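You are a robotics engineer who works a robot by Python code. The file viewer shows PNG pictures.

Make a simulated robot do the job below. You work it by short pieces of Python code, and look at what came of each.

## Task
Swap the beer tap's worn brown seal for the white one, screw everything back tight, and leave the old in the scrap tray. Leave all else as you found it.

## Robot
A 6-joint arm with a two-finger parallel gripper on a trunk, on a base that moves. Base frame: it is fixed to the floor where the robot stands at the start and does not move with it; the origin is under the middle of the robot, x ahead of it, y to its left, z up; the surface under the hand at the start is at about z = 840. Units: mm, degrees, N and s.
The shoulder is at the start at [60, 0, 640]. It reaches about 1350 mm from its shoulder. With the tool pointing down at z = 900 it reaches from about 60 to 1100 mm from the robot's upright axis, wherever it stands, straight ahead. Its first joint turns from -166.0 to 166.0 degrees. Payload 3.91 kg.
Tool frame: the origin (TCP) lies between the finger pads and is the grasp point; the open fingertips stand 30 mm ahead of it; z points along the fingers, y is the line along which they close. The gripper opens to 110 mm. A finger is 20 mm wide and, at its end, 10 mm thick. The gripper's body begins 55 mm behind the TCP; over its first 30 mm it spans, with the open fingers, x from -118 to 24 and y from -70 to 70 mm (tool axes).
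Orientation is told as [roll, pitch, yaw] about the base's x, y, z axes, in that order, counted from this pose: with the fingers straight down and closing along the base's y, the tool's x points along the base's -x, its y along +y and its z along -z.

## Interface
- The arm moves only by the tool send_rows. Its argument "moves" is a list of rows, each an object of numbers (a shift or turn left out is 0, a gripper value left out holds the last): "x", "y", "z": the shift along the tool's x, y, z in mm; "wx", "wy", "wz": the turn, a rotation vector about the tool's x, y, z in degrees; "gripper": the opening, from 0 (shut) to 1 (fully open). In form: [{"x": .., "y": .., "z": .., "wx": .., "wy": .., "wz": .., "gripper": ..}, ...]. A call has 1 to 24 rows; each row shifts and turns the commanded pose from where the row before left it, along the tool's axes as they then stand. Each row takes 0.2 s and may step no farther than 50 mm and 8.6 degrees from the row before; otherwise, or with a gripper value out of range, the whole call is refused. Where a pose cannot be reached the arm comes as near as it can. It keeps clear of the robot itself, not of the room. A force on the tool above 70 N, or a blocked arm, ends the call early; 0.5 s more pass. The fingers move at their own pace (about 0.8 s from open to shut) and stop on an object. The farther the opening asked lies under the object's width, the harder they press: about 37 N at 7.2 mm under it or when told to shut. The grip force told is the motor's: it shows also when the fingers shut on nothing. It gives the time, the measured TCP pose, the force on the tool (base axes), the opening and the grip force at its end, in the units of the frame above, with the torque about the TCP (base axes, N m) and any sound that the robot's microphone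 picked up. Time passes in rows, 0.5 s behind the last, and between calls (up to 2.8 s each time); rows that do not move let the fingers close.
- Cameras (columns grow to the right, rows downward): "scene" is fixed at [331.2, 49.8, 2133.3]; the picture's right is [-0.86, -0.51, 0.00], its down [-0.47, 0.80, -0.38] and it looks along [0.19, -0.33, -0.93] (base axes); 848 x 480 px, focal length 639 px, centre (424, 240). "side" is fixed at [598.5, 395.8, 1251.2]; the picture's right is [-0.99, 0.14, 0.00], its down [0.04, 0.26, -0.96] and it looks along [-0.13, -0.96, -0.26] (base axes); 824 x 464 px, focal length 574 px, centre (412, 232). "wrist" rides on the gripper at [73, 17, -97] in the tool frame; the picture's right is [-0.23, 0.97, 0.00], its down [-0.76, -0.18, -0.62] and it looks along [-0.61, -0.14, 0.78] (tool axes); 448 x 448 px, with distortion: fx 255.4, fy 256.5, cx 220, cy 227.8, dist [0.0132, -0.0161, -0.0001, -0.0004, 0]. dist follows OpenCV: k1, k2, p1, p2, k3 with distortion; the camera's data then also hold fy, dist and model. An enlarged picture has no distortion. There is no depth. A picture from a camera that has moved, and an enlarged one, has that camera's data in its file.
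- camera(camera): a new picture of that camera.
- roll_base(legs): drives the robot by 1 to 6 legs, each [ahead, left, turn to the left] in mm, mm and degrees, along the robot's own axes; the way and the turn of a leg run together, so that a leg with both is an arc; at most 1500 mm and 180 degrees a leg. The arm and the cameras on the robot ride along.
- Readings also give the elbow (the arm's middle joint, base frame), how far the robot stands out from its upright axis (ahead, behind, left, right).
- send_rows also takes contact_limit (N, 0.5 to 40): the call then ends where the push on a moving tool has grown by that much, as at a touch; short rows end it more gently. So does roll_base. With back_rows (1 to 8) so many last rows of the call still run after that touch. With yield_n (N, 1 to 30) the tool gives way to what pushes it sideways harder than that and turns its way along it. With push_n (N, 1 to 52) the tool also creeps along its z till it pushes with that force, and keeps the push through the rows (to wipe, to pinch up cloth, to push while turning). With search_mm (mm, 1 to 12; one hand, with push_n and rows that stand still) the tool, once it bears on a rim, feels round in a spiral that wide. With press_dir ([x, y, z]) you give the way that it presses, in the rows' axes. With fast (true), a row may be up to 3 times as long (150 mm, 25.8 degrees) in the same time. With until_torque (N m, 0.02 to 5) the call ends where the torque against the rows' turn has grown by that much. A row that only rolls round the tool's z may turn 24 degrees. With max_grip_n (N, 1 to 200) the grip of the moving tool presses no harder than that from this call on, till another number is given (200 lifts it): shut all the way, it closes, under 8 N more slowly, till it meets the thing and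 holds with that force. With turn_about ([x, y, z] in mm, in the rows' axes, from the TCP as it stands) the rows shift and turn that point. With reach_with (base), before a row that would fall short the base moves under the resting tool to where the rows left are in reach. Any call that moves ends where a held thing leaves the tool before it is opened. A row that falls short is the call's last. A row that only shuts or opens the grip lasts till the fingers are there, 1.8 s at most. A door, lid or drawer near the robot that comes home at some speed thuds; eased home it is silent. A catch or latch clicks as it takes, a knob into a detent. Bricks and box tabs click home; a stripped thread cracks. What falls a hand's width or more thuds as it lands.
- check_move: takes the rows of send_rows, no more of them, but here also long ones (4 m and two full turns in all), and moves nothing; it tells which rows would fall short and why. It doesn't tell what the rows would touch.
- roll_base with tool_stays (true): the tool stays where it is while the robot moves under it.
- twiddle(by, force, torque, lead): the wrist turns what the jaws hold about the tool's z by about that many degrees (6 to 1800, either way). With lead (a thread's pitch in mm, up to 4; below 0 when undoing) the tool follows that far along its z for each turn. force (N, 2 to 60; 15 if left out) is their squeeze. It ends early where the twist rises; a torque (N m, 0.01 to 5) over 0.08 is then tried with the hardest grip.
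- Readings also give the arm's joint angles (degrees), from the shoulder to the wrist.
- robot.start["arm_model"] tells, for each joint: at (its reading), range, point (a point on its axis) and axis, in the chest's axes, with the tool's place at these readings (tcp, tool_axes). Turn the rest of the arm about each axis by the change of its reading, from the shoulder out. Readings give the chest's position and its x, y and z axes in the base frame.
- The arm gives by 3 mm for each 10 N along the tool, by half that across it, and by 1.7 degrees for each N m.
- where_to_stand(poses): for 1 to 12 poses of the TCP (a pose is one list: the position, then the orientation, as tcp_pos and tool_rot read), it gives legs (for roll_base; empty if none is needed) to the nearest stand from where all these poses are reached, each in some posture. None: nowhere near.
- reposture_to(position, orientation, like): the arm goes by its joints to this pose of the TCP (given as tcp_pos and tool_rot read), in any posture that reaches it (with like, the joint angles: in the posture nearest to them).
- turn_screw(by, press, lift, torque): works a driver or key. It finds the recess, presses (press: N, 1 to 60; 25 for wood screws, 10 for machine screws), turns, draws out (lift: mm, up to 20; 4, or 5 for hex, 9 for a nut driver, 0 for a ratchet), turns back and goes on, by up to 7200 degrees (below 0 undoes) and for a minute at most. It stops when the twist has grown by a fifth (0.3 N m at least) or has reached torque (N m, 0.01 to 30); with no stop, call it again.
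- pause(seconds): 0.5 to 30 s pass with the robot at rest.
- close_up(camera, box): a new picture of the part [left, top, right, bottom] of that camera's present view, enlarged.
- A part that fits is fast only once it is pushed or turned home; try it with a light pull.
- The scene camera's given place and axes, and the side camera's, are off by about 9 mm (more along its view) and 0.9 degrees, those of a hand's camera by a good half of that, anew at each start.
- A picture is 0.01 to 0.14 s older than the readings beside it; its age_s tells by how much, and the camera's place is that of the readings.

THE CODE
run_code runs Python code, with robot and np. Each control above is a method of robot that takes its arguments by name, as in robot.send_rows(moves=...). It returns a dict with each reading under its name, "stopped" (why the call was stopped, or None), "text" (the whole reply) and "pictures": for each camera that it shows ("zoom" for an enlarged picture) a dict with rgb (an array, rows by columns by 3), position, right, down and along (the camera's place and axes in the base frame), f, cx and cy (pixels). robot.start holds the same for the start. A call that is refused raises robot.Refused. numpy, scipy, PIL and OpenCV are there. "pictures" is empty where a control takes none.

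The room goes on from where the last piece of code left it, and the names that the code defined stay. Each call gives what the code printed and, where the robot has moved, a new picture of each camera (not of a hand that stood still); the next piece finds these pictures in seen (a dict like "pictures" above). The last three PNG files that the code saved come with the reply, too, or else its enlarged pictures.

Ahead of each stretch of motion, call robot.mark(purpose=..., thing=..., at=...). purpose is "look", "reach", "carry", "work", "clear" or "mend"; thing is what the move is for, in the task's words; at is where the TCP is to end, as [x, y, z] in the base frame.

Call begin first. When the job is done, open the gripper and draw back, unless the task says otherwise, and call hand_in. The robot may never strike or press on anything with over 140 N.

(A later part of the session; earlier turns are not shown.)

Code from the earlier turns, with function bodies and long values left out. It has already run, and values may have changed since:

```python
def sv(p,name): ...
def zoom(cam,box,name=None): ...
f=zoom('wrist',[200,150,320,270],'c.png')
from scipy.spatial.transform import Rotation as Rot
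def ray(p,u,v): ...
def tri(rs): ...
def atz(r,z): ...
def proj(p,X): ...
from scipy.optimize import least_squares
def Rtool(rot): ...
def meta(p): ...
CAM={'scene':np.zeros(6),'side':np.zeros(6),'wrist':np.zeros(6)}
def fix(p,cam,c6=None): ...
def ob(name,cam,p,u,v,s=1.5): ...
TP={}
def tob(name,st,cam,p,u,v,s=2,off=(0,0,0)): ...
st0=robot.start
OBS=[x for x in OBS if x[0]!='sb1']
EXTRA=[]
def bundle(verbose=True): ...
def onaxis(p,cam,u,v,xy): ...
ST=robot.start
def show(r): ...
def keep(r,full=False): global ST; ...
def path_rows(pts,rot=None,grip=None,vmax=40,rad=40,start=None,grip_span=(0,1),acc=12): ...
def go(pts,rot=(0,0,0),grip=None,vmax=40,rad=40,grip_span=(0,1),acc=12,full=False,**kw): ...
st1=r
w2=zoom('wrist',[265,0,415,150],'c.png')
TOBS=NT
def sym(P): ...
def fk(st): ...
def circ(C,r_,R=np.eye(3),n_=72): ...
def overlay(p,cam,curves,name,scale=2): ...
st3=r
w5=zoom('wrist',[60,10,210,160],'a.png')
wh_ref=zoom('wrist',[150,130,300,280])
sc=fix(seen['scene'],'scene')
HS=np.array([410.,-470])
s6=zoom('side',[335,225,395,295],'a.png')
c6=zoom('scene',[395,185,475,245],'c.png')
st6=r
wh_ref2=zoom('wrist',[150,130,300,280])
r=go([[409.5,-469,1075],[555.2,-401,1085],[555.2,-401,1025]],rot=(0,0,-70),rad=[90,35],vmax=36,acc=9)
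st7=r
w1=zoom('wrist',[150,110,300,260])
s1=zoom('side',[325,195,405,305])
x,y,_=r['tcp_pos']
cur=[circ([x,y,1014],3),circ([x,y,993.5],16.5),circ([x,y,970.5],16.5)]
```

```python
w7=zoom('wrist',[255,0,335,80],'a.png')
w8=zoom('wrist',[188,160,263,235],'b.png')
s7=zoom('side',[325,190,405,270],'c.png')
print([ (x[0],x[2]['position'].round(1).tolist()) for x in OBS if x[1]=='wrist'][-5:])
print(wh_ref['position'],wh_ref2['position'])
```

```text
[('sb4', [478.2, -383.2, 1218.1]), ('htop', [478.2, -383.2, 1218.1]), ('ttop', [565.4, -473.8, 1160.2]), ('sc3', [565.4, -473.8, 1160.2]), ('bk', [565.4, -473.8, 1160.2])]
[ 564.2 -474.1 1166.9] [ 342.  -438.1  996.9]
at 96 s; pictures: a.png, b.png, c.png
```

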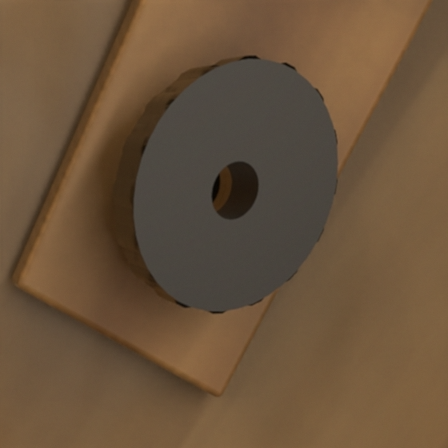

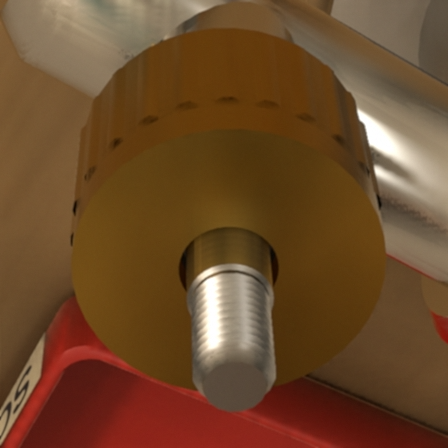

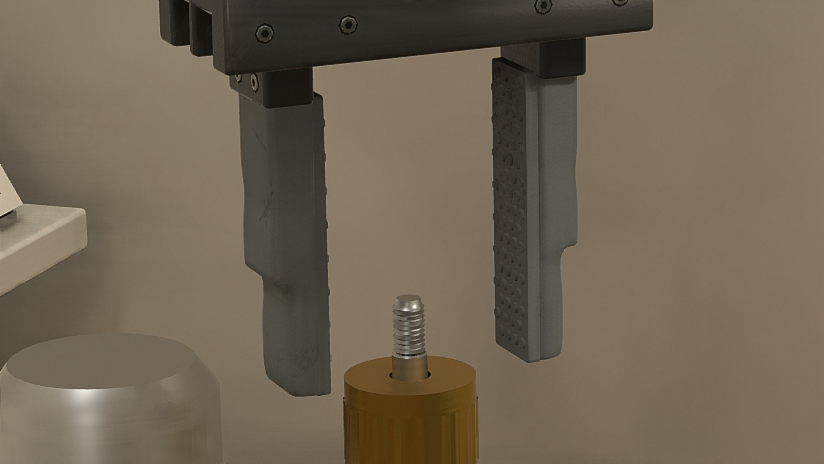

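```python
STS=[st0,st1,st3,st6,st7]
WPOS=[np.array(v) for v in ([346.8,-403.7,1298.6],[478.2,-383.2,1218.1],[565.4,-473.8,1160.2],wh_ref2['position'],w8['position'])]
WP_=[f,w2,w5,wh_ref2,w8]
Rw0=Rot.from_matrix([Rtool(s_['tool_rot']).T@np.array([p['right'],p['down'],p['along']]).T for s_,p in zip(STS,WP_)]).mean().as_matrix()
print([ (Rtool(s_['tool_rot']).T@(p['position']-s_['tcp_pos'])).round(1).tolist() for s_,p in zip(STS,WP_)]);print(Rw0.T.round(3).tolist())
tw0=np.array([72.8,17,-96.8])
ob('bk','wrist',w7,235,190,2);ob('stud','wrist',w8,235,386,3);ob('ctop','wrist',w8,229,268,2.5);ob('sc2','wrist',w1,390,76,1.5)
hw=25.75
tob('tip11',st7,'side',s7,330.5,394,2,(0,hw,0));tob('tip10',st7,'side',s7,528,362.5,2,(0,-hw,0));tob('tip00',st7,'side',s7,497,343,2,(0,-hw,0))
EXTRA.append(lambda P:(P['stud'][:2]-P['ctop'][:2])/0.15)
EXTRA.append(lambda P:(P['stud'][:2]-P['htop'][:2])/0.3)
def wcam(p,pos=np.zeros(3),R=np.eye(3),c6=None):
    z=meta(p);Rc=R@Rw0;z.update(position=pos+R@tw0,right=Rc[:,0],down=Rc[:,1],along=Rc[:,2]);return z
POSE={}
def bundle2(verbose=True):
    names=sorted({x[0] for x in OBS}); names=[n_ for n_ in names if sum(x[0]==n_ for x in OBS)>1]
    tn=sorted(TP);cams=['scene','side','wrist']
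    X0=[tri([ray(fix(x[2],x[1]),x[3],x[4]) for x in OBS if x[0]==n_])[0] for n_ in names]
    x0=np.concatenate([CAM[c_] for c_ in cams]+X0+[TP[n_][0] for n_ in tn]+[np.zeros(6*len(STS))]);n0=18+3*len(names+tn)
    wi=[int(np.argmin([np.linalg.norm(x[2]['position']-w_) for w_ in WPOS])) for x in OBS]
    ti=[int(np.argmin([np.linalg.norm(x[1]-s_['tcp_pos']) for s_ in STS])) for x in TOBS]
    RS=[Rtool(s_['tool_rot']) for s_ in STS]
    def unpack(x):
        return {c_:x[6*i_:6*i_+6] for i_,c_ in enumerate(cams)},{n_:x[18+3*i_:21+3*i_] for i_,n_ in enumerate(names+tn)},x[n0:].reshape(-1,6)
    def res(x,lab=None):
        C,P,Q=unpack(x);r=[]
        for c_ in cams: r+=list(C[c_]/((0.7 if c_=='wrist' else 1)*np.array([7,7,13,.6,.6,.6])))
        ps=[]
        for s_,w_,q_,R in zip(STS,WPOS,Q,RS):
            pos=s_['tcp_pos']+q_[:3];R=R@Rot.from_rotvec(np.radians(q_[3:])).as_matrix();ps.append((pos,R))
            r+=list(q_[:3]/.6)+list(q_[3:]/.1)+list((pos+R@tw0-w_)/.6)
        for (n_,cam,p,u,v,s_),k_ in zip(OBS,wi):
            if n_ in P:
                if cam=='wrist': p=wcam(p,*ps[k_])
                e_=(proj(fix(p,cam,C[cam]),P[n_])-[u,v]); r+=list(e_/s_)
                if lab is not None and np.abs(e_/s_).max()>1.5: print(' res',n_,cam,k_,e_)
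        for (n_,_,_,cam,p,u,v,s_,off),k_ in zip(TOBS,ti):
            pos,R=ps[k_]
            if cam=='wrist': p=wcam(p,pos,R)
            e_=(proj(fix(p,cam,C[cam]),pos+R@(P[n_]+off))-[u,v]); r+=list(e_/s_)
            if lab is not None and np.abs(e_/s_).max()>1.5: print(' res',n_,cam,k_,e_)
        for n_ in tn: r+=list((P[n_]-TP[n_][0])/TP[n_][1])
        for fn in EXTRA: r+=list(np.atleast_1d(fn(P)))
        return np.array(r)
    sol=least_squares(res,x0,loss='soft_l1',f_scale=2,max_nfev=12)
    C,P,Q=unpack(sol.x)
    for c_ in cams: CAM[c_]=C[c_].copy()
    Cs,Ps,_=unpack(np.sqrt(np.diag(np.linalg.inv(sol.jac.T@sol.jac))))
    res(sol.x,1); print('cost',sol.cost)
    for c_ in cams: print(c_,C[c_],Cs[c_])
    for n_ in P:
        if n_ in ('stud','ctop','htop','seal','corner','sb1','tip11','scr'): print(n_,P[n_],Ps[n_])
    for k_,(s_,q_) in enumerate(zip(STS,Q)): POSE[k_]=s_['tcp_pos']+q_[:3];print('pose',POSE[k_],q_,POSE[k_]-fk(s_))
    return P
P=bundle2()
```

```text
[[72.4, 17.2, -97.4], [71.8, 17.9, -98.3], [71.8, 14.9, -96.3], [71.7, 18.6, -96.5], [71.5, 18.8, -95.9]]
[[-0.227, 0.974, -0.001], [-0.762, -0.178, -0.622], [-0.606, -0.141, 0.783]]
cost 26.441316809735554
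scene [  1.07   1.29 -15.63  -0.69   0.85  -0.26] [3.07 3.64 3.88 0.16 0.14 0.16]
side [ 0.72  3.63  2.01 -0.16 -0.06 -0.1 ] [2.17 2.89 2.12 0.19 0.15 0.1 ]
wrist [ -3.12  -6.91 -13.34   0.15   0.11   0.52] [0.44 0.61 0.98 0.13 0.13 0.13]
corner [ 284.97 -550.34  839.91] [0.89 1.33 1.51]
ctop [ 555.62 -400.51  993.37] [0.39 0.52 0.94]
htop [ 555.57 -400.53 1075.07] [0.47 0.56 1.28]
sb1 [ 517.92 -242.93  847.26] [0.76 0.86 1.27]
seal [ 499.24 -205.63  856.7 ] [0.74 0.75 1.17]
stud [ 555.61 -400.51 1013.62] [0.39 0.52 0.94]
scr [  0.01  70.34 -48.8 ] [0.19 1.19 0.9 ]
tip11 [ 9.64  1.03 29.97] [0.19 0.23 0.75]
pose [ 419.31 -420.76 1201.41] [-0.09  0.14  0.11 -0.03  0.04  0.02] [ 3.11 -0.05 -1.65]
pose [ 550.92 -400.65 1120.72] [ 0.82  0.45  0.82 -0.01  0.03  0.02] [ 2.85 -0.18 -1.6 ]
pose [ 555.44 -399.85 1063.88] [ 0.74  1.15 -0.22 -0.03 -0.   -0.04] [ 2.58  1.31 -2.08]
pose [ 409.97 -468.34  900.29] [ 0.77  0.56 -0.01  0.03  0.01  0.03] [ 3.17  0.61 -1.81]
pose [ 554.16 -400.69 1025.21] [ 0.86 -0.49 -0.49  0.06 -0.02  0.03] [ 2.56 -0.77 -2.09]
at 96 s; pictures: none, as the robot has not moved
```

```python
AX=P['stud'][:2].copy();FKO=np.array([2.85,0.2,-1.85])
def est(st):
    p=robot.camera(camera='wrist')['pictures']['wrist']
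    return (np.array(st['tcp_pos'])+(p['position']-Rtool(st['tool_rot'])@tw0)+fk(st)+FKO)/3
def go(pts,rot=(0,0,0),grip=None,vmax=40,rad=40,grip_span=(0,1),acc=12,full=False,frm=None,**kw):
    s_=dict(ST);s_['tcp_pos']=est(ST) if frm is None else frm
    return keep(robot.send_rows(moves=path_rows(pts,rot,grip,vmax,rad,s_,grip_span,acc),**kw),full)
r=go([[*AX,1015],[*AX,1002]],rot=(0,0,-70),frm=POSE[4],vmax=10,acc=6,rad=8)
print(est(r))
w1=zoom('wrist',[150,130,300,280]);wc_ref0=w1
cur=[circ([0,0,1002-1013.6],3),circ([0,0,1002-993.4],16.5),circ([0,0,1002-970.5],16.5)]
def toolpic(p):
    z=wcam(p);z['rgb']=p['rgb'];return z
overlay(toolpic(w1),'wrist',cur,'a.png')
```

```text
{'clock': 97.8, 'tcp_pos': [555.8, -401.1, 1001.3], 'tool_rot': [-0.1, 0.4, -70.4], 'force': [-0.5, 0.1, 0.3], 'moment': [0.01, 0.02, -0.02], 'opening': 51.5, 'gripper_force': 0.0, 'joint angles': [39.0, 3.8, 0.0, 93.0, 0.2, 83.3, 31.4], 'stopped': None}
[ 555.71 -400.11 1001.68]
at 98 s; pictures: scene, wrist, side, a.png
```

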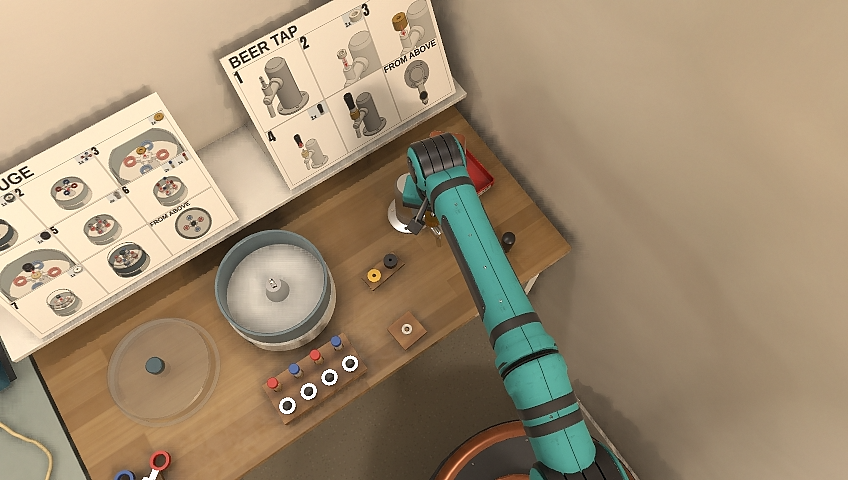

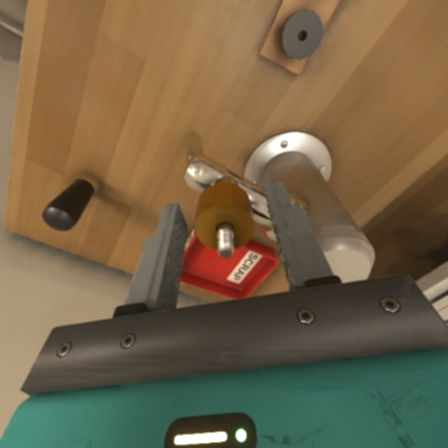

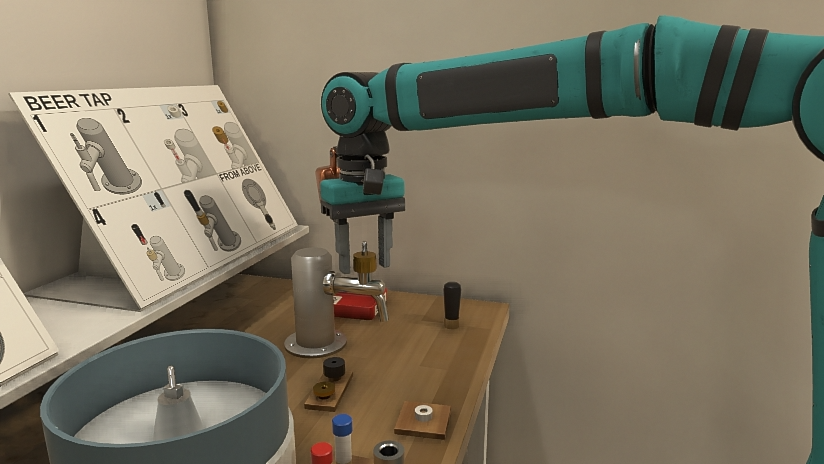

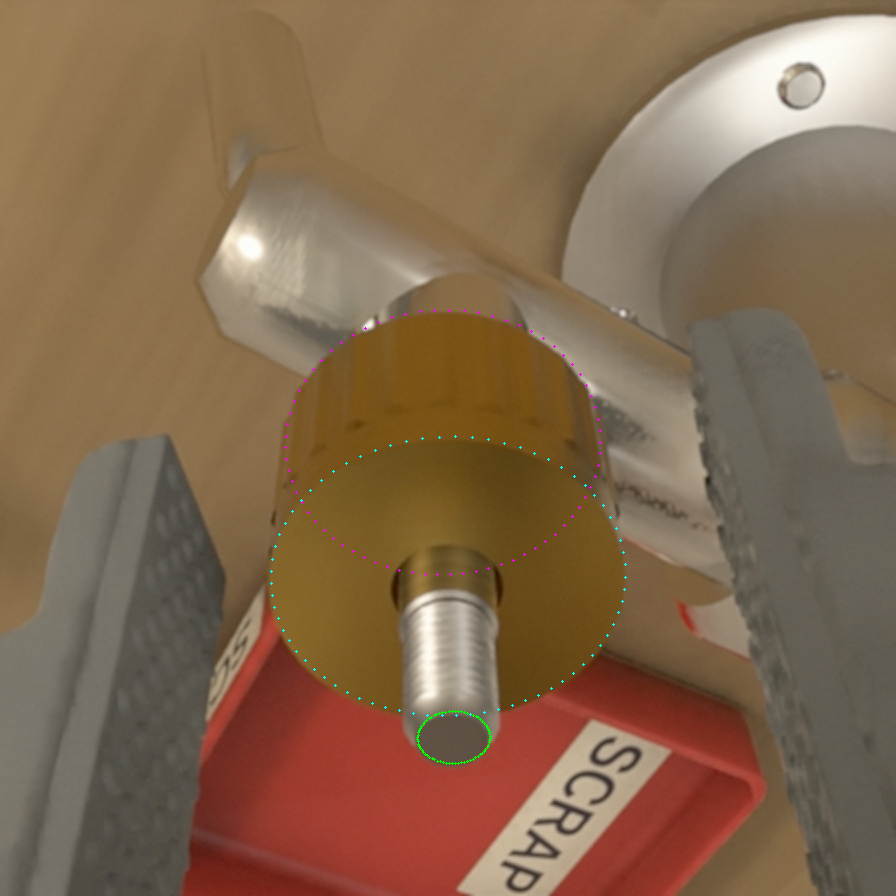

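```python
robot.mark(purpose='work',thing='brass collar',at=[*AX,1010])
r=keep(robot.twiddle(by=-1800,force=25,torque=1.5,lead=-1.5),True)
st8=r;print(est(r))
s1=zoom('side',[325,205,405,295],'b.png');w1=zoom('wrist',[150,130,300,280],'a.png')
```

```text
clock: 167.8
tcp_pos: [556.8, -400.4, 1006.4]
tool_rot: [0.3, 0.5, -10.0]
force: [0.5, -0.1, 0.4]
mean force: [-0.31, 0.37, -0.27]
moment: [0.0, 0.0, 0.04]
opening: 48.9
gripper_force: 0.0
joint angles: [39.0, 3.9, 0.0, 92.4, 0.0, 84.0, -28.9]
elbow: [127.9, -53.1, 1228.4]
robot x, y, heading: [1.5, -0.5, 0.0]
stands out: [685.0, 305.0, 305.0, 466.0]
chest position: [60.8, -2.6, 639.0]
chest axes: [[1.0, 0.0, -0.0028], [0.0, 1.0, 0.0015], [0.0028, -0.0015, 1.0]]
fingers rolled: -1136.0
strokes: 9
[ 556.43 -400.54 1006.31]
at 168 s; pictures: scene, wrist, side, b.png, a.png
```

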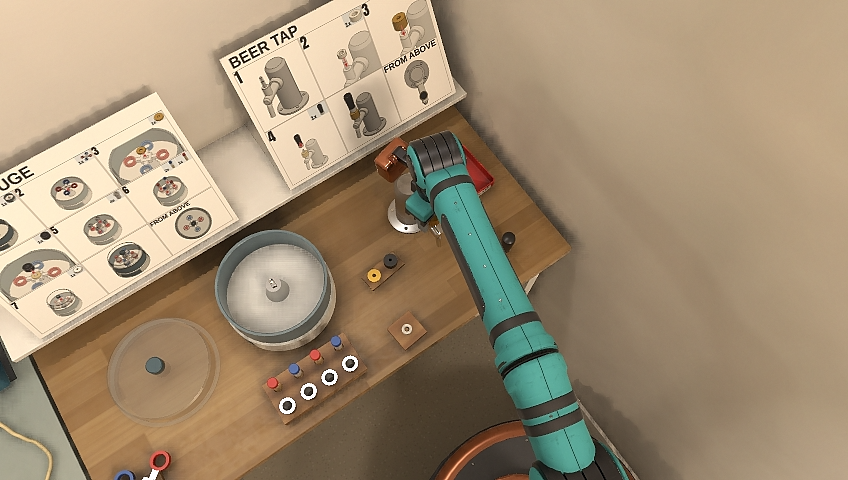

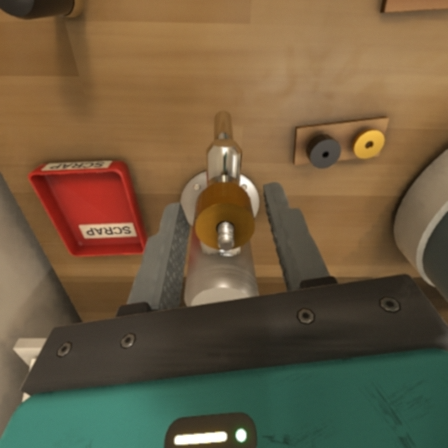

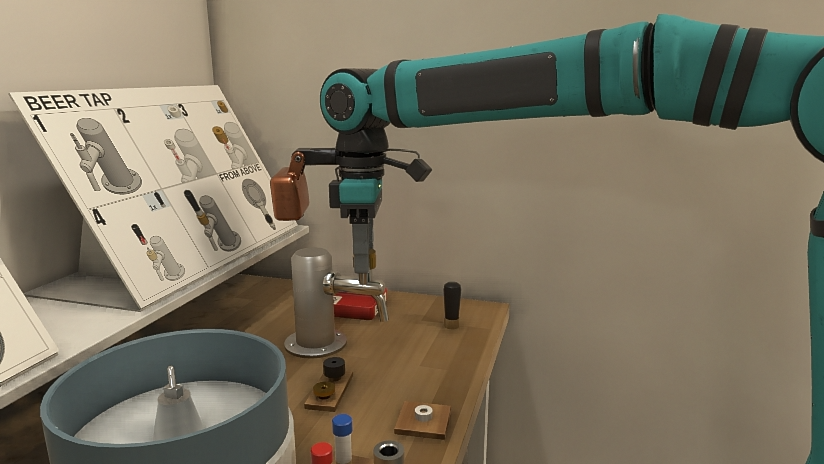

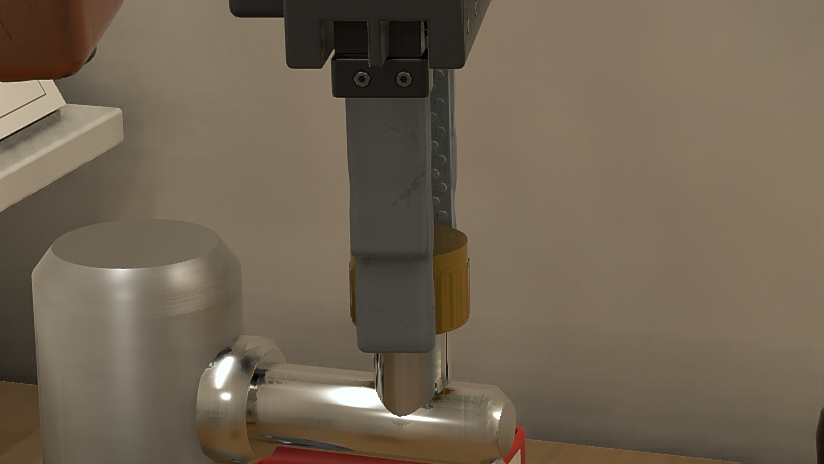

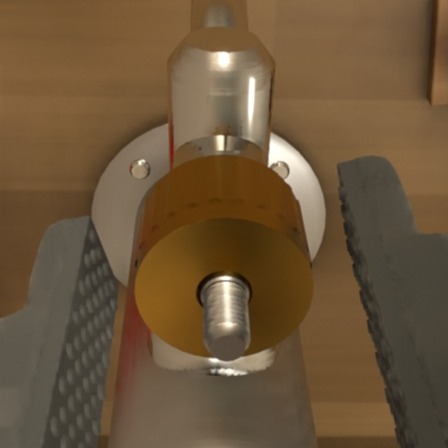

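```python
r=keep(robot.twiddle(by=-1080,force=20,lead=-1.5),True)
st9=r;E9=est(r);print(E9)
s1=zoom('side',[325,205,405,295],'b.png');wc_ref1=zoom('wrist',[150,130,300,280],'a.png')
```

```text
clock: 174.3
tcp_pos: [556.6, -400.0, 1010.3]
tool_rot: [0.6, -0.7, 110.0]
force: [-1.6, 1.2, -2.0]
moment: [-0.03, 0.04, 0.03]
opening: 32.5
gripper_force: 18.3
joint angles: [38.9, 4.0, 0.0, 91.8, 0.0, 84.9, -149.0]
elbow: [127.3, -56.3, 1226.7]
robot x, y, heading: [1.5, -0.5, 0.0]
stands out: [620.0, 305.0, 305.0, 501.0]
chest position: [60.8, -2.5, 639.0]
chest axes: [[1.0, 0.0, -0.0028], [0.0, 1.0, 0.0015], [0.0028, -0.0015, 1.0]]
fingers rolled: -120.0
strokes: 2
stopped: it has come off its thread and is still held
[ 556.24 -399.73 1010.51]
at 174 s; pictures: scene, wrist, side, b.png, a.png
```

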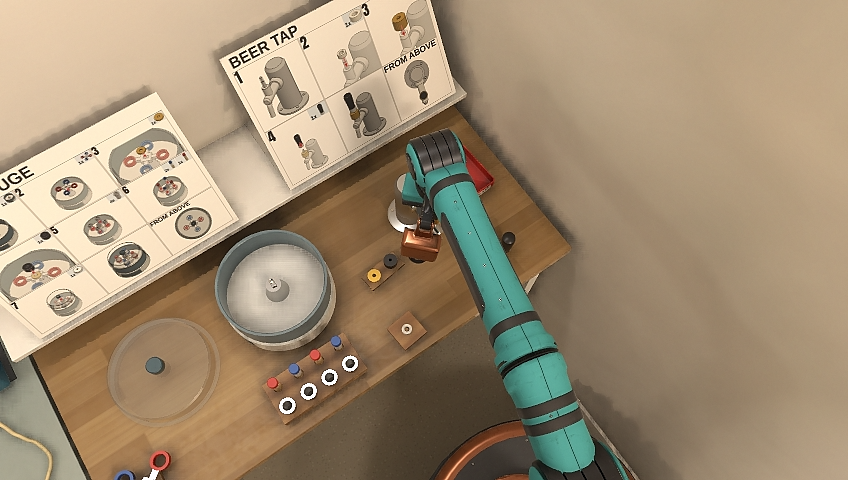

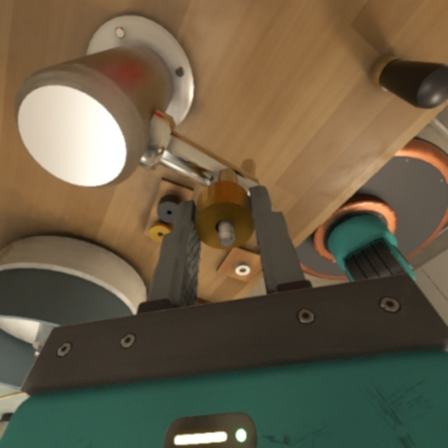

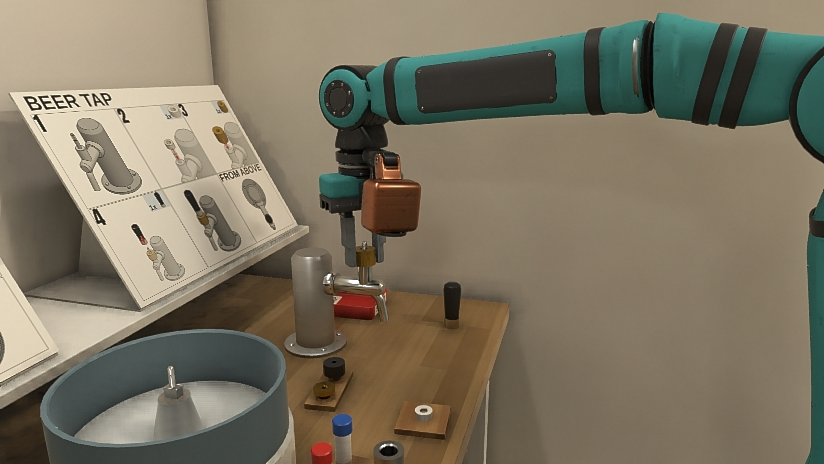

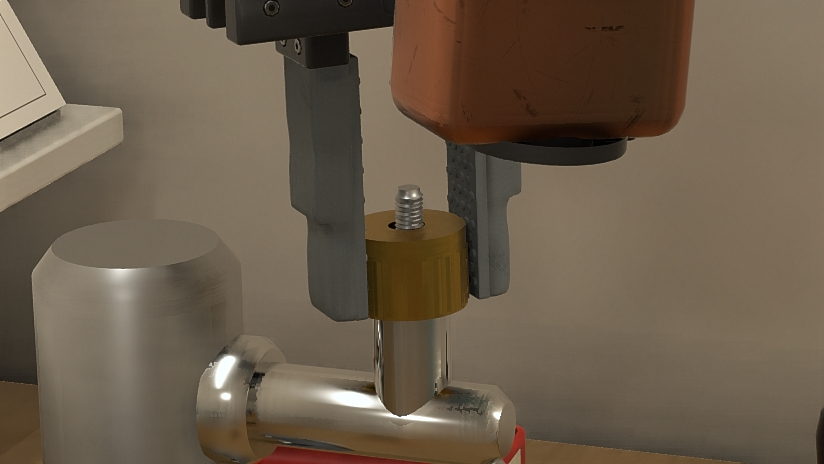

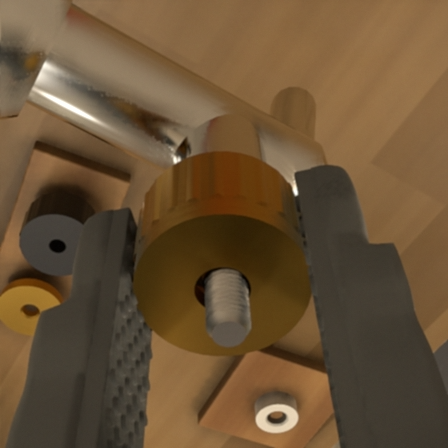

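```python
CS=np.array([420.,-335])
robot.mark(purpose='carry',thing='brass collar',at=[*CS,871])
def chain(segs):
    s_=dict(ST);s_['tcp_pos']=est(ST);rows=[]
    for sg in segs:
        rows+=path_rows(start=s_,**sg)
        s_=dict(tcp_pos=sg['pts'][-1],tool_rot=sg.get('rot') or s_['tool_rot'],opening=sg.get('grip') or s_['opening'])
    return rows
R9=Rtool(st9['tool_rot'])
rows=[dict(zip('xyz',map(float,R9.T@np.array(v)))) for v in ([-.5,-.4,4],[0,0,9],[0,0,12],[0,0,15])]
s_=dict(st9);s_['tcp_pos']=E9+[-.5,-.4,40]
rows+=path_rows([[555.6,-400,1080],[*CS,1060],[*CS,879]],rot=(0,0,90),start=s_,rad=[25,70],vmax=36,acc=14)
print(len(rows))
r=keep(robot.send_rows(moves=rows));print(est(r))
s1=zoom('side',[415,305,505,385],'b.png');s10=zoom('side',[335,225,395,295],'a.png');c10=zoom('scene',[395,185,475,245],'c.png')
```

```text
15
{'clock': 177.9, 'tcp_pos': [418.2, -334.2, 880.1], 'tool_rot': [-0.3, 0.1, 90.2], 'force': [-0.4, 0.2, -0.7], 'moment': [-0.02, 0.0, 0.02], 'opening': 31.8, 'gripper_force': 36.4, 'joint angles': [43.2, -8.5, 0.0, 118.9, 0.2, 69.2, -133.4], 'stopped': None}
[ 417.96 -334.41  879.59]
at 178 s; pictures: scene, wrist, side, b.png, a.png, c.png
```

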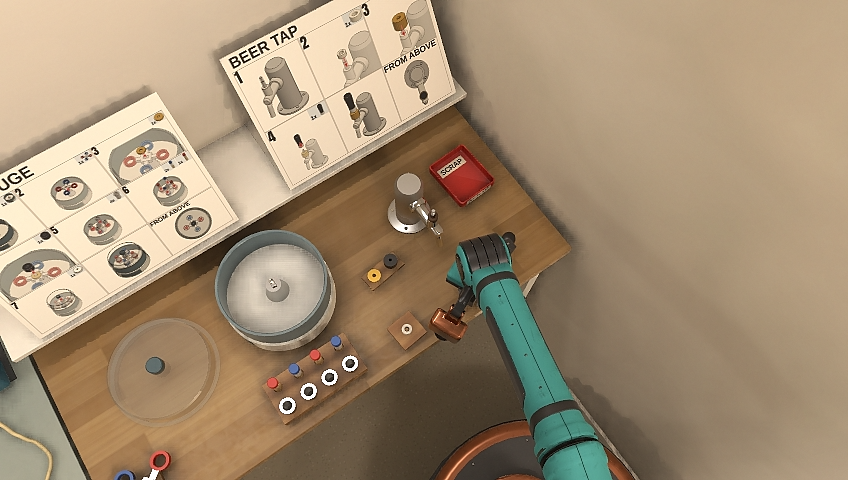

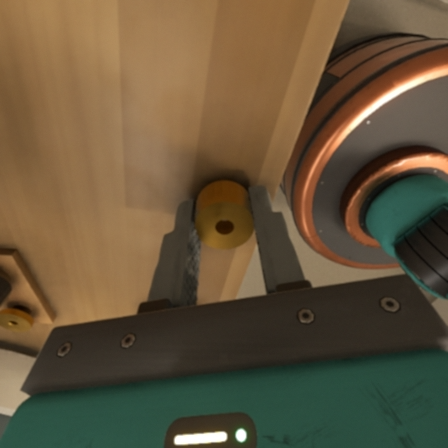

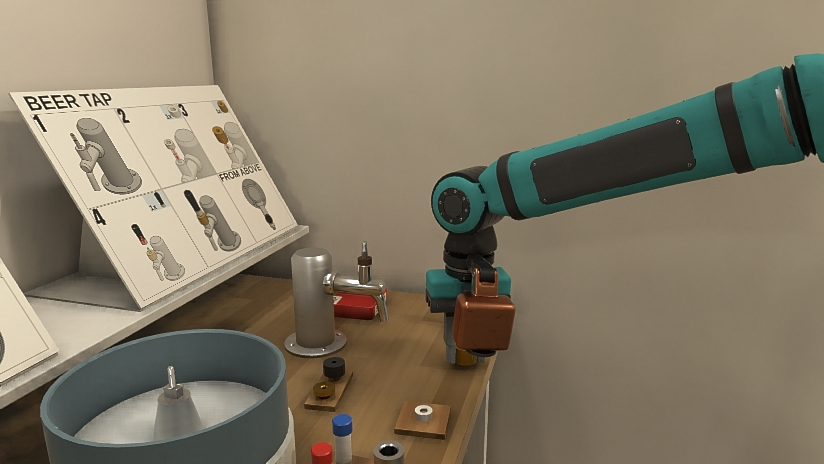

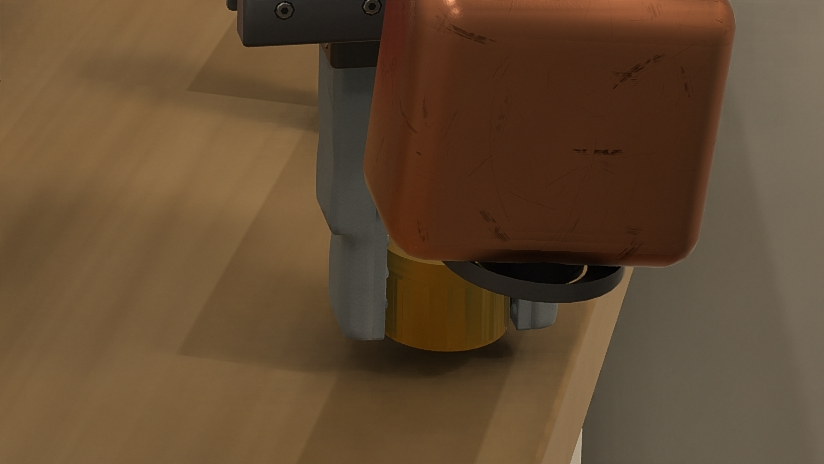

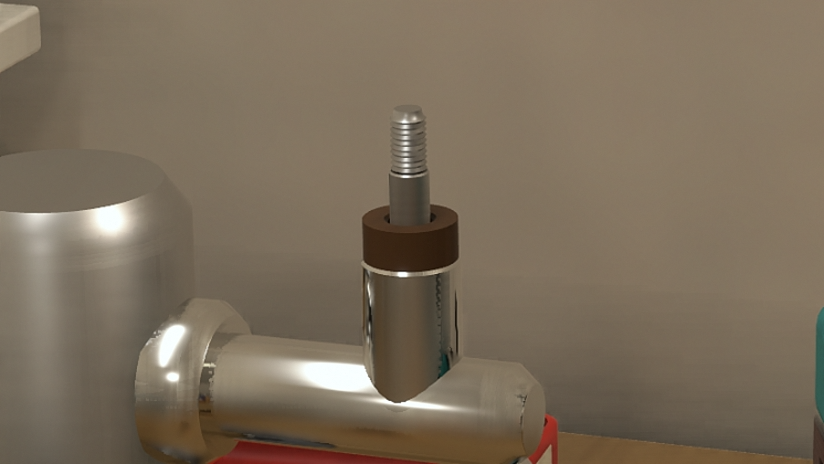

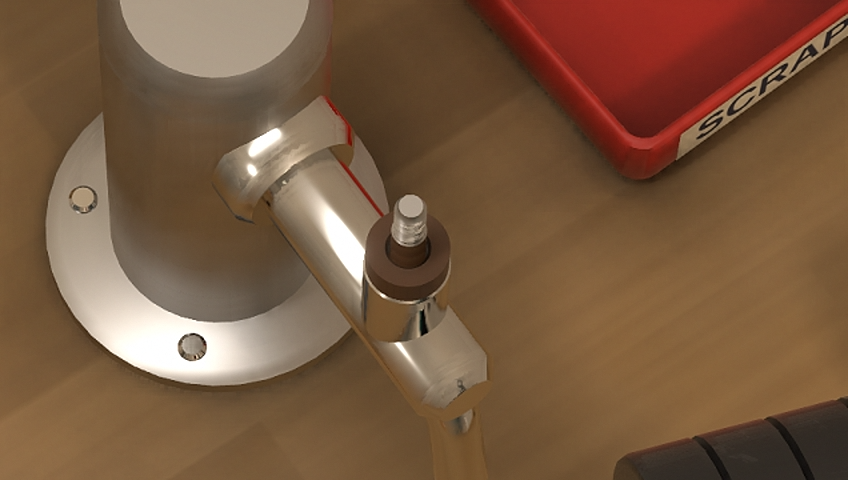

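```python
wp=fix(seen['wrist'],'wrist');sc=fix(seen['scene'],'scene');sd_=fix(seen['side'],'side')
print('edge',atz(ray(wp,345,5),840),atz(ray(wp,285,160),840),atz(ray(wp,240,285),840))
print('edge scene',atz(ray(sc,570,246),840),atz(ray(sc,250,470),840),'end',atz(ray(sc,456,110),840))
for nm,u,v in [('tl',362,218),('tr',458,218),('bl',363,259),('br',459,259),('sl',388,175),('sr',429,175),('thl',390,140),('thr',427,140)]: print(nm,onaxis(s10,'side',u,v,AX))
t1=zoom('scene',[410,70,530,215],'a.png');t2=zoom('side',[270,205,330,255],'b.png');t3=zoom('side',[325,275,405,330],'c.png')
```

```text
edge [ 346.8  -415.28  840.  ] [ 377.07 -351.53  840.  ] [ 423.72 -246.17  840.  ]
edge scene [ 290.04 -552.38  840.  ] [616.8  181.38 840.  ] end [ 677.81 -726.41  840.  ]
tl [ 566.11 -401.06  988.8 ]
tr [ 545.18 -399.96  988.25]
bl [ 566.11 -401.06  979.35]
br [ 545.13 -399.95  978.77]
sl [ 560.23 -400.75  998.51]
sr [ 551.32 -400.28  998.28]
thl [ 559.62 -400.72 1006.47]
thr [ 551.6  -400.3  1006.28]
at 178 s; pictures: a.png, b.png, c.png
```

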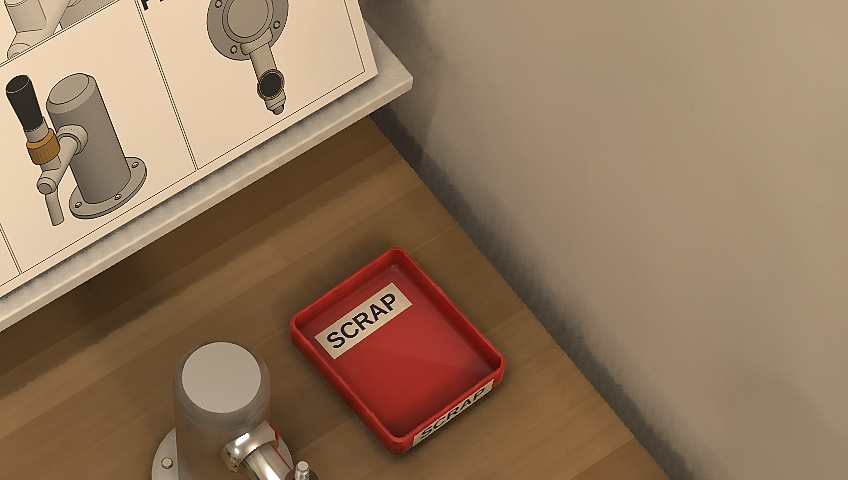

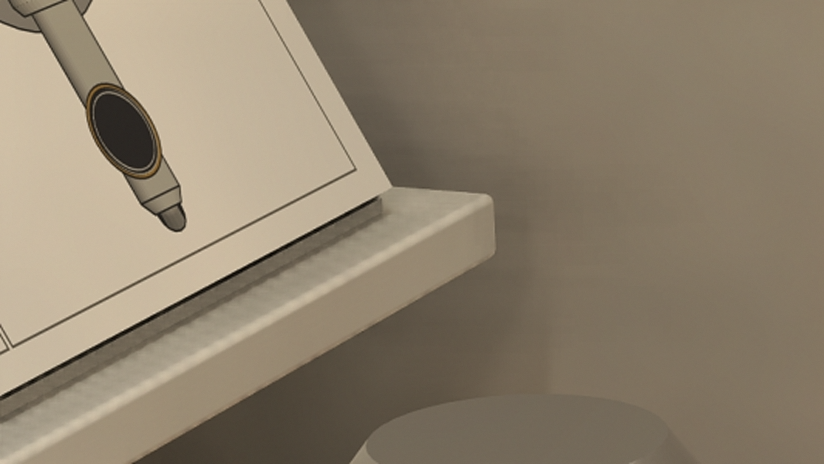

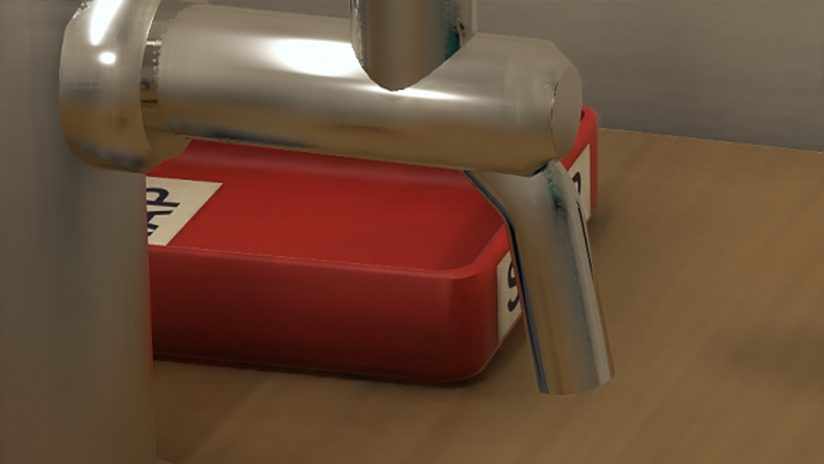

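```python
U=np.array([.913,-.407]);V=np.array([.407,.913]);O=np.array([288.,-551])
uv=lambda X:np.array([(X[:2]-O)@U,(X[:2]-O)@V,X[2]])
X,e_=tri([ray(fix(t1,'scene'),412,77),ray(fix(t2,'side'),492,196)]);print('shelf',X,uv(X),e_)
X,e_=tri([ray(fix(t1,'scene'),397,439),ray(fix(t3,'side'),462,273)]);print('tray',X,uv(X),e_)
for p_ in [(397,443),(507,362),(397,244),(288,322)]:
    Y=atz(ray(fix(t1,'scene'),*p_),X[2]);print(Y,uv(Y))
print('tower',uv(np.array([633,-435,989])),'stud',uv(np.r_[AX,0]),'handle',uv(np.r_[HS,0]))
R=Rtool(ST['tool_rot'])
rows=[dict(zip('xyz',map(float,R.T@np.array(v)))) for v in ([4.5,0,-1.5],[4.5,0,-2],[3,0,-2])+([0,0,-1],)*8]
r=keep(robot.send_rows(moves=rows,contact_limit=2.5),True);st10=r;E10=est(r);print(E10)
s1=zoom('side',[415,305,505,385],'b.png');wc_ref2=zoom('wrist',[150,130,300,280],'a.png')
```

```text
shelf [ 647.41 -704.31  959.53] [390.54   6.31 959.53] [0.1, 0.1]
tray [ 541.42 -510.09  864.47] [214.72 140.5  864.47] [0.3, 0.3]
[ 540.25 -507.6   864.47] [212.64 142.29 864.47]
[ 505.93 -598.92  864.47] [218.48  44.95 864.47]
[ 614.95 -640.02  864.47] [334.74  51.79 864.47]
[ 648.79 -548.32  864.47] [328.31 149.29 864.47]
tower [267.77 246.32 989.  ] stud [183.08 246.32   0.  ] handle [ 78.42 123.61   0.  ]
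clock: 180.3
tcp_pos: [433.0, -335.3, 871.5]
tool_rot: [-0.3, 0.1, 90.2]
force: [-0.7, 0.3, -0.5]
moment: [0.0, -0.02, 0.03]
opening: 31.8
gripper_force: 36.4
joint angles: [42.1, -7.2, 0.0, 118.6, 0.2, 68.2, -132.3]
elbow: [37.9, 19.4, 1233.5]
joints allow a turn about the tool's z of: [300.0, -40.0]
robot x, y, heading: [1.5, -0.5, 0.0]
stands out: [500.0, 305.0, 305.0, 435.0]
chest position: [60.3, -2.2, 639.1]
chest axes: [[1.0, 0.0, -0.002], [0.0, 1.0, 0.001], [0.002, -0.001, 1.0]]
stopped in row 9: the force on the tool changed by as much as was asked; the commanded pose now lies on the row's line, as far along as the tool got
[ 433.09 -335.03  871.13]
at 180 s; pictures: scene, wrist, side, b.png, a.png
```

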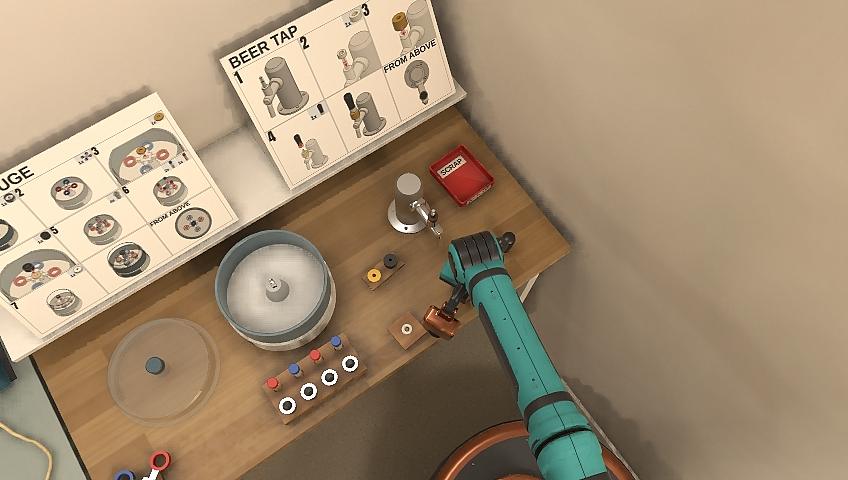

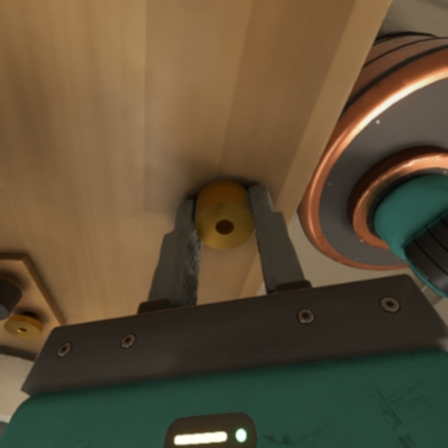

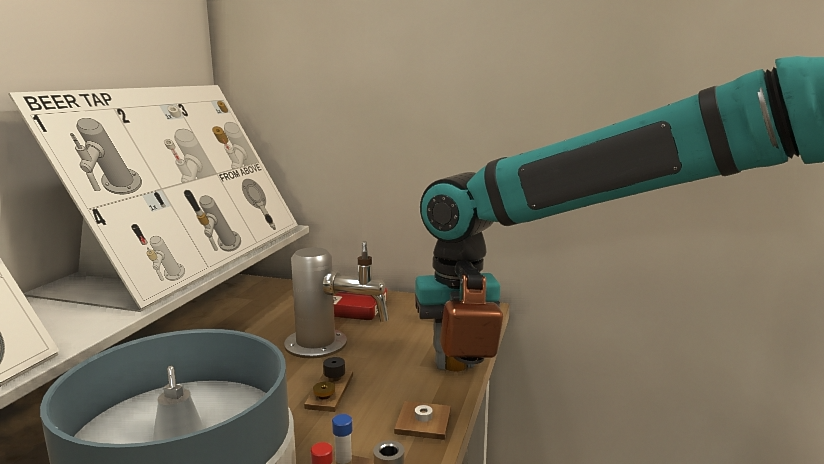

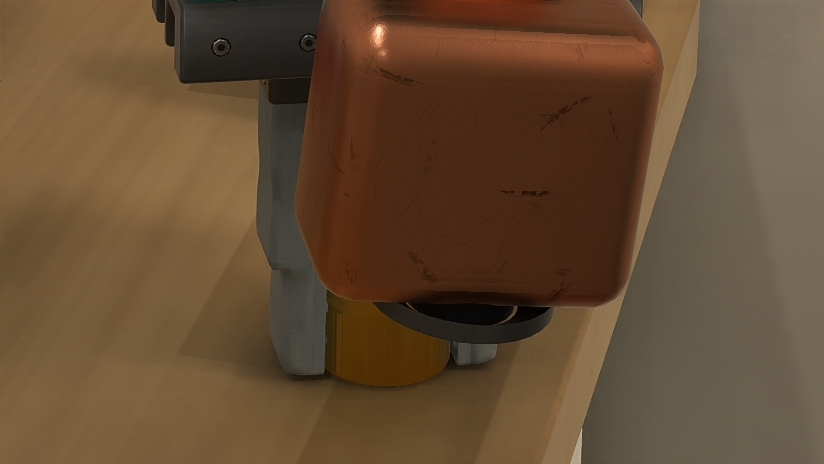

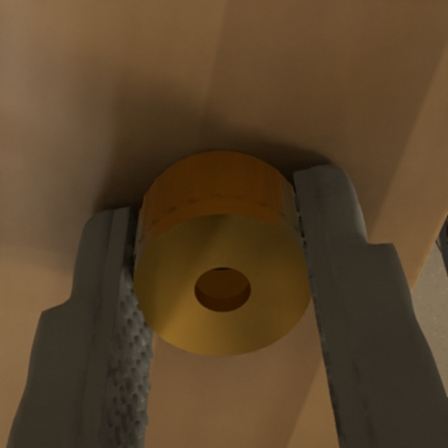

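```python
robot.mark(purpose='clear',thing='brass collar',at=[433,-335,920])
keep(robot.send_rows(moves=[{'gripper':35/110},{'gripper':46/110}]))
robot.mark(purpose='reach',thing='worn brown seal',at=[*AX,1010.5])
r=go([[433,-335,1070],[*AX,1085],[*AX,1024]],rot=(0,0,20),rad=[110,35],vmax=36,acc=9)
st11=r;E=est(r);print(E)
w1=zoom('wrist',[170,140,280,250]);s1=zoom('side',[325,205,405,295],'b.png')
def studcur(zt,dx=0,dy=0): return [circ([dx,dy,zt-1013.6],3),circ([dx,dy,zt-988.5],10.5),circ([dx,dy,zt-979],10.5)]
overlay(toolpic(w1),'wrist',studcur(E[2]),'a.png')
```

```text
{'clock': 181.2, 'tcp_pos': [433.0, -335.7, 871.1], 'tool_rot': [-0.2, 0.0, 90.2], 'force': [-1.2, -0.2, 0.3], 'moment': [-0.01, 0.01, -0.01], 'opening': 45.9, 'gripper_force': 0.1, 'joint angles': [42.1, -7.2, 0.0, 118.5, 0.2, 68.3, -132.3], 'stopped': None}
{'clock': 184.4, 'tcp_pos': [555.4, -400.1, 1025.2], 'tool_rot': [0.1, 0.3, 20.1], 'force': [-0.1, 0.2, -1.3], 'moment': [-0.01, 0.02, 0.0], 'opening': 45.9, 'gripper_force': 0.1, 'joint angles': [39.1, 3.7, 0.0, 90.8, -0.1, 85.7, -59.2], 'stopped': None}
[ 554.53 -400.35 1024.69]
at 184 s; pictures: scene, wrist, side, b.png, a.png
```

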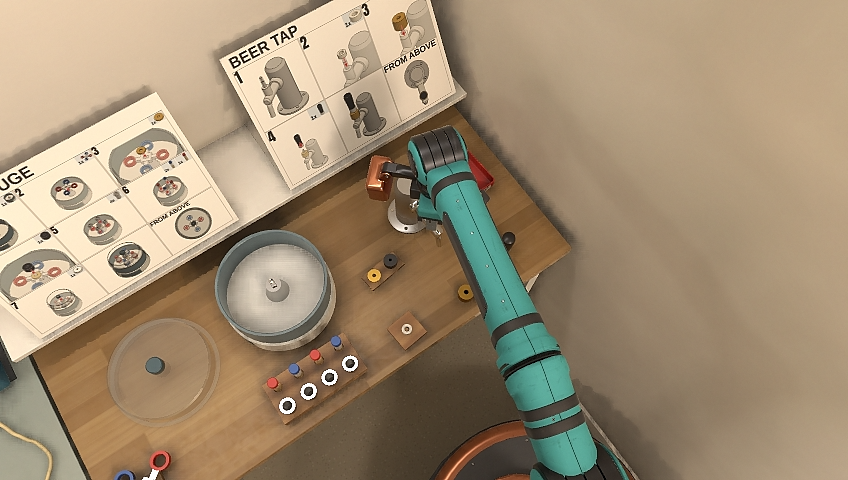

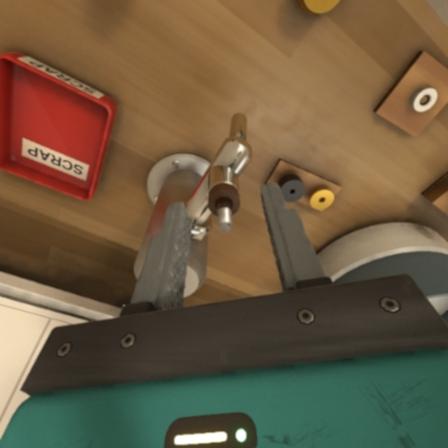

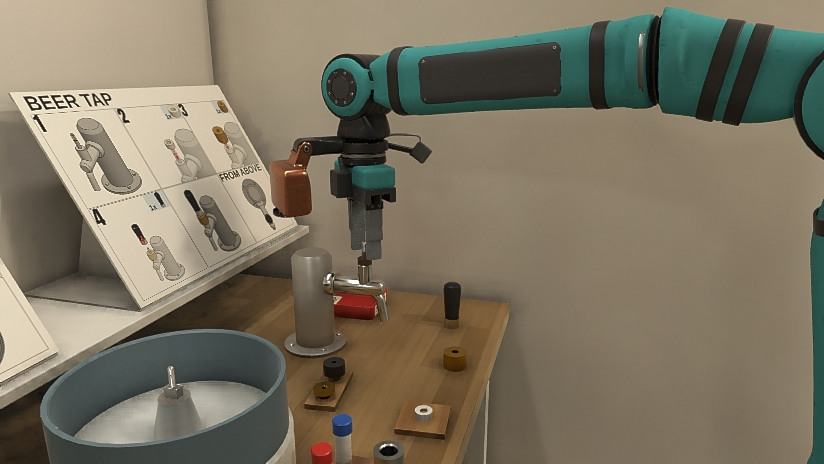

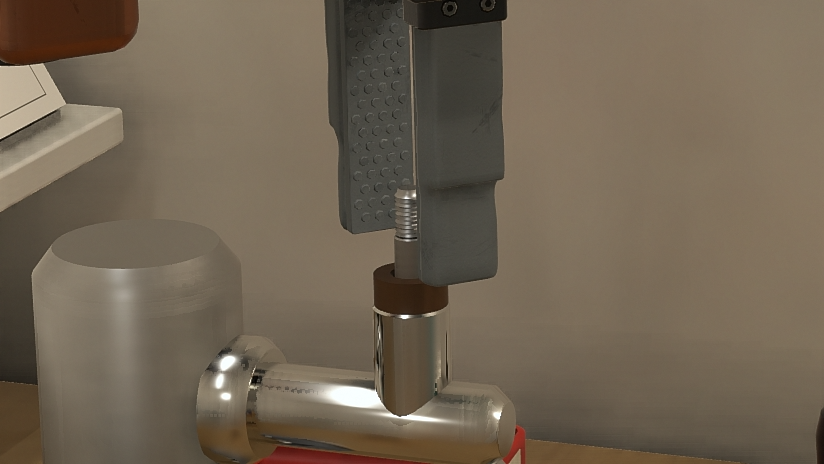

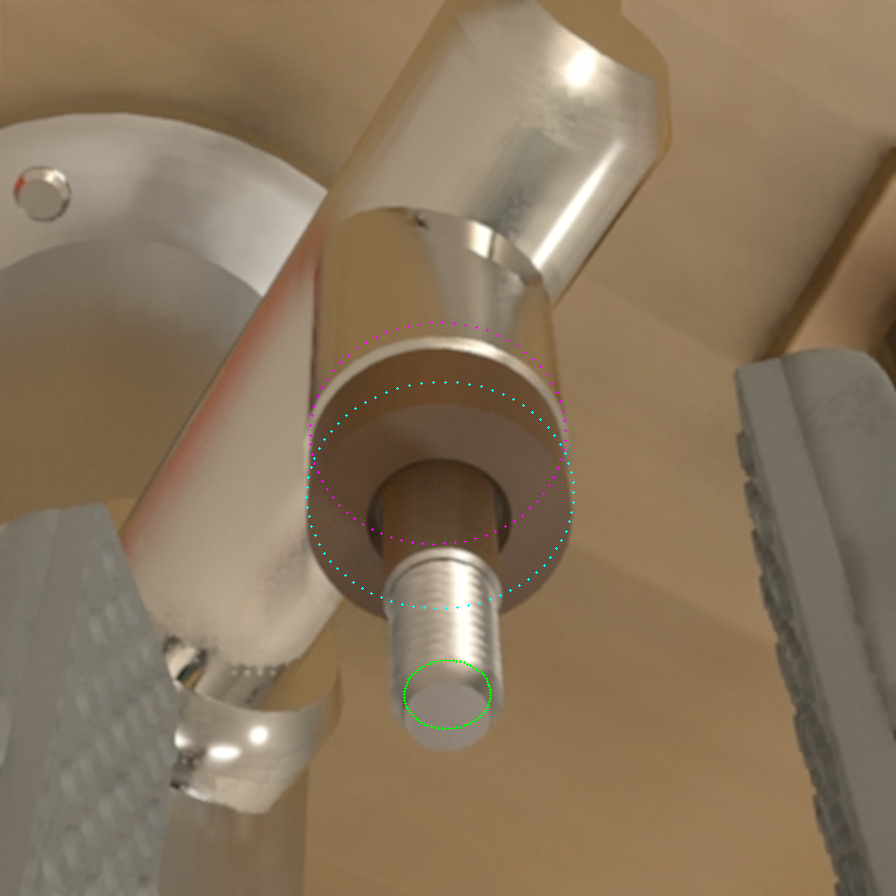

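```python
def intool(p,u,v,z):
    return atz(ray(fix(wcam(p),'wrist'),u,v),z)
T=intool(w1,446/2,717/2,E[2]-1013.6);print(T)
cur_=np.r_[AX,1013.6]-Rtool(ST['tool_rot'])@T;print(cur_)
frm=0.7*cur_+0.3*E
r=go([[*AX,1017],[*AX,1010.5]],rot=(0,0,20),frm=frm,vmax=8,acc=5,rad=5,grip=30)
E=est(r);print(E)
w1=zoom('wrist',[170,150,280,260]);s1=zoom('side',[335,225,395,295],'b.png')
overlay(toolpic(w1),'wrist',studcur(E[2]),'a.png')
```

```text
[-1.97 -0.49 11.09]
[ 553.66 -400.73 1024.71]
{'clock': 185.4, 'tcp_pos': [556.9, -401.1, 1011.2], 'tool_rot': [0.1, -0.1, 19.8], 'force': [-0.3, -0.2, 0.3], 'moment': [0.0, 0.0, 0.0], 'opening': 29.7, 'gripper_force': 0.0, 'joint angles': [39.0, 3.8, 0.0, 92.1, 0.2, 83.9, -58.8], 'stopped': None}
[ 556.56 -400.5  1010.54]
at 185 s; pictures: scene, wrist, side, b.png, a.png
```

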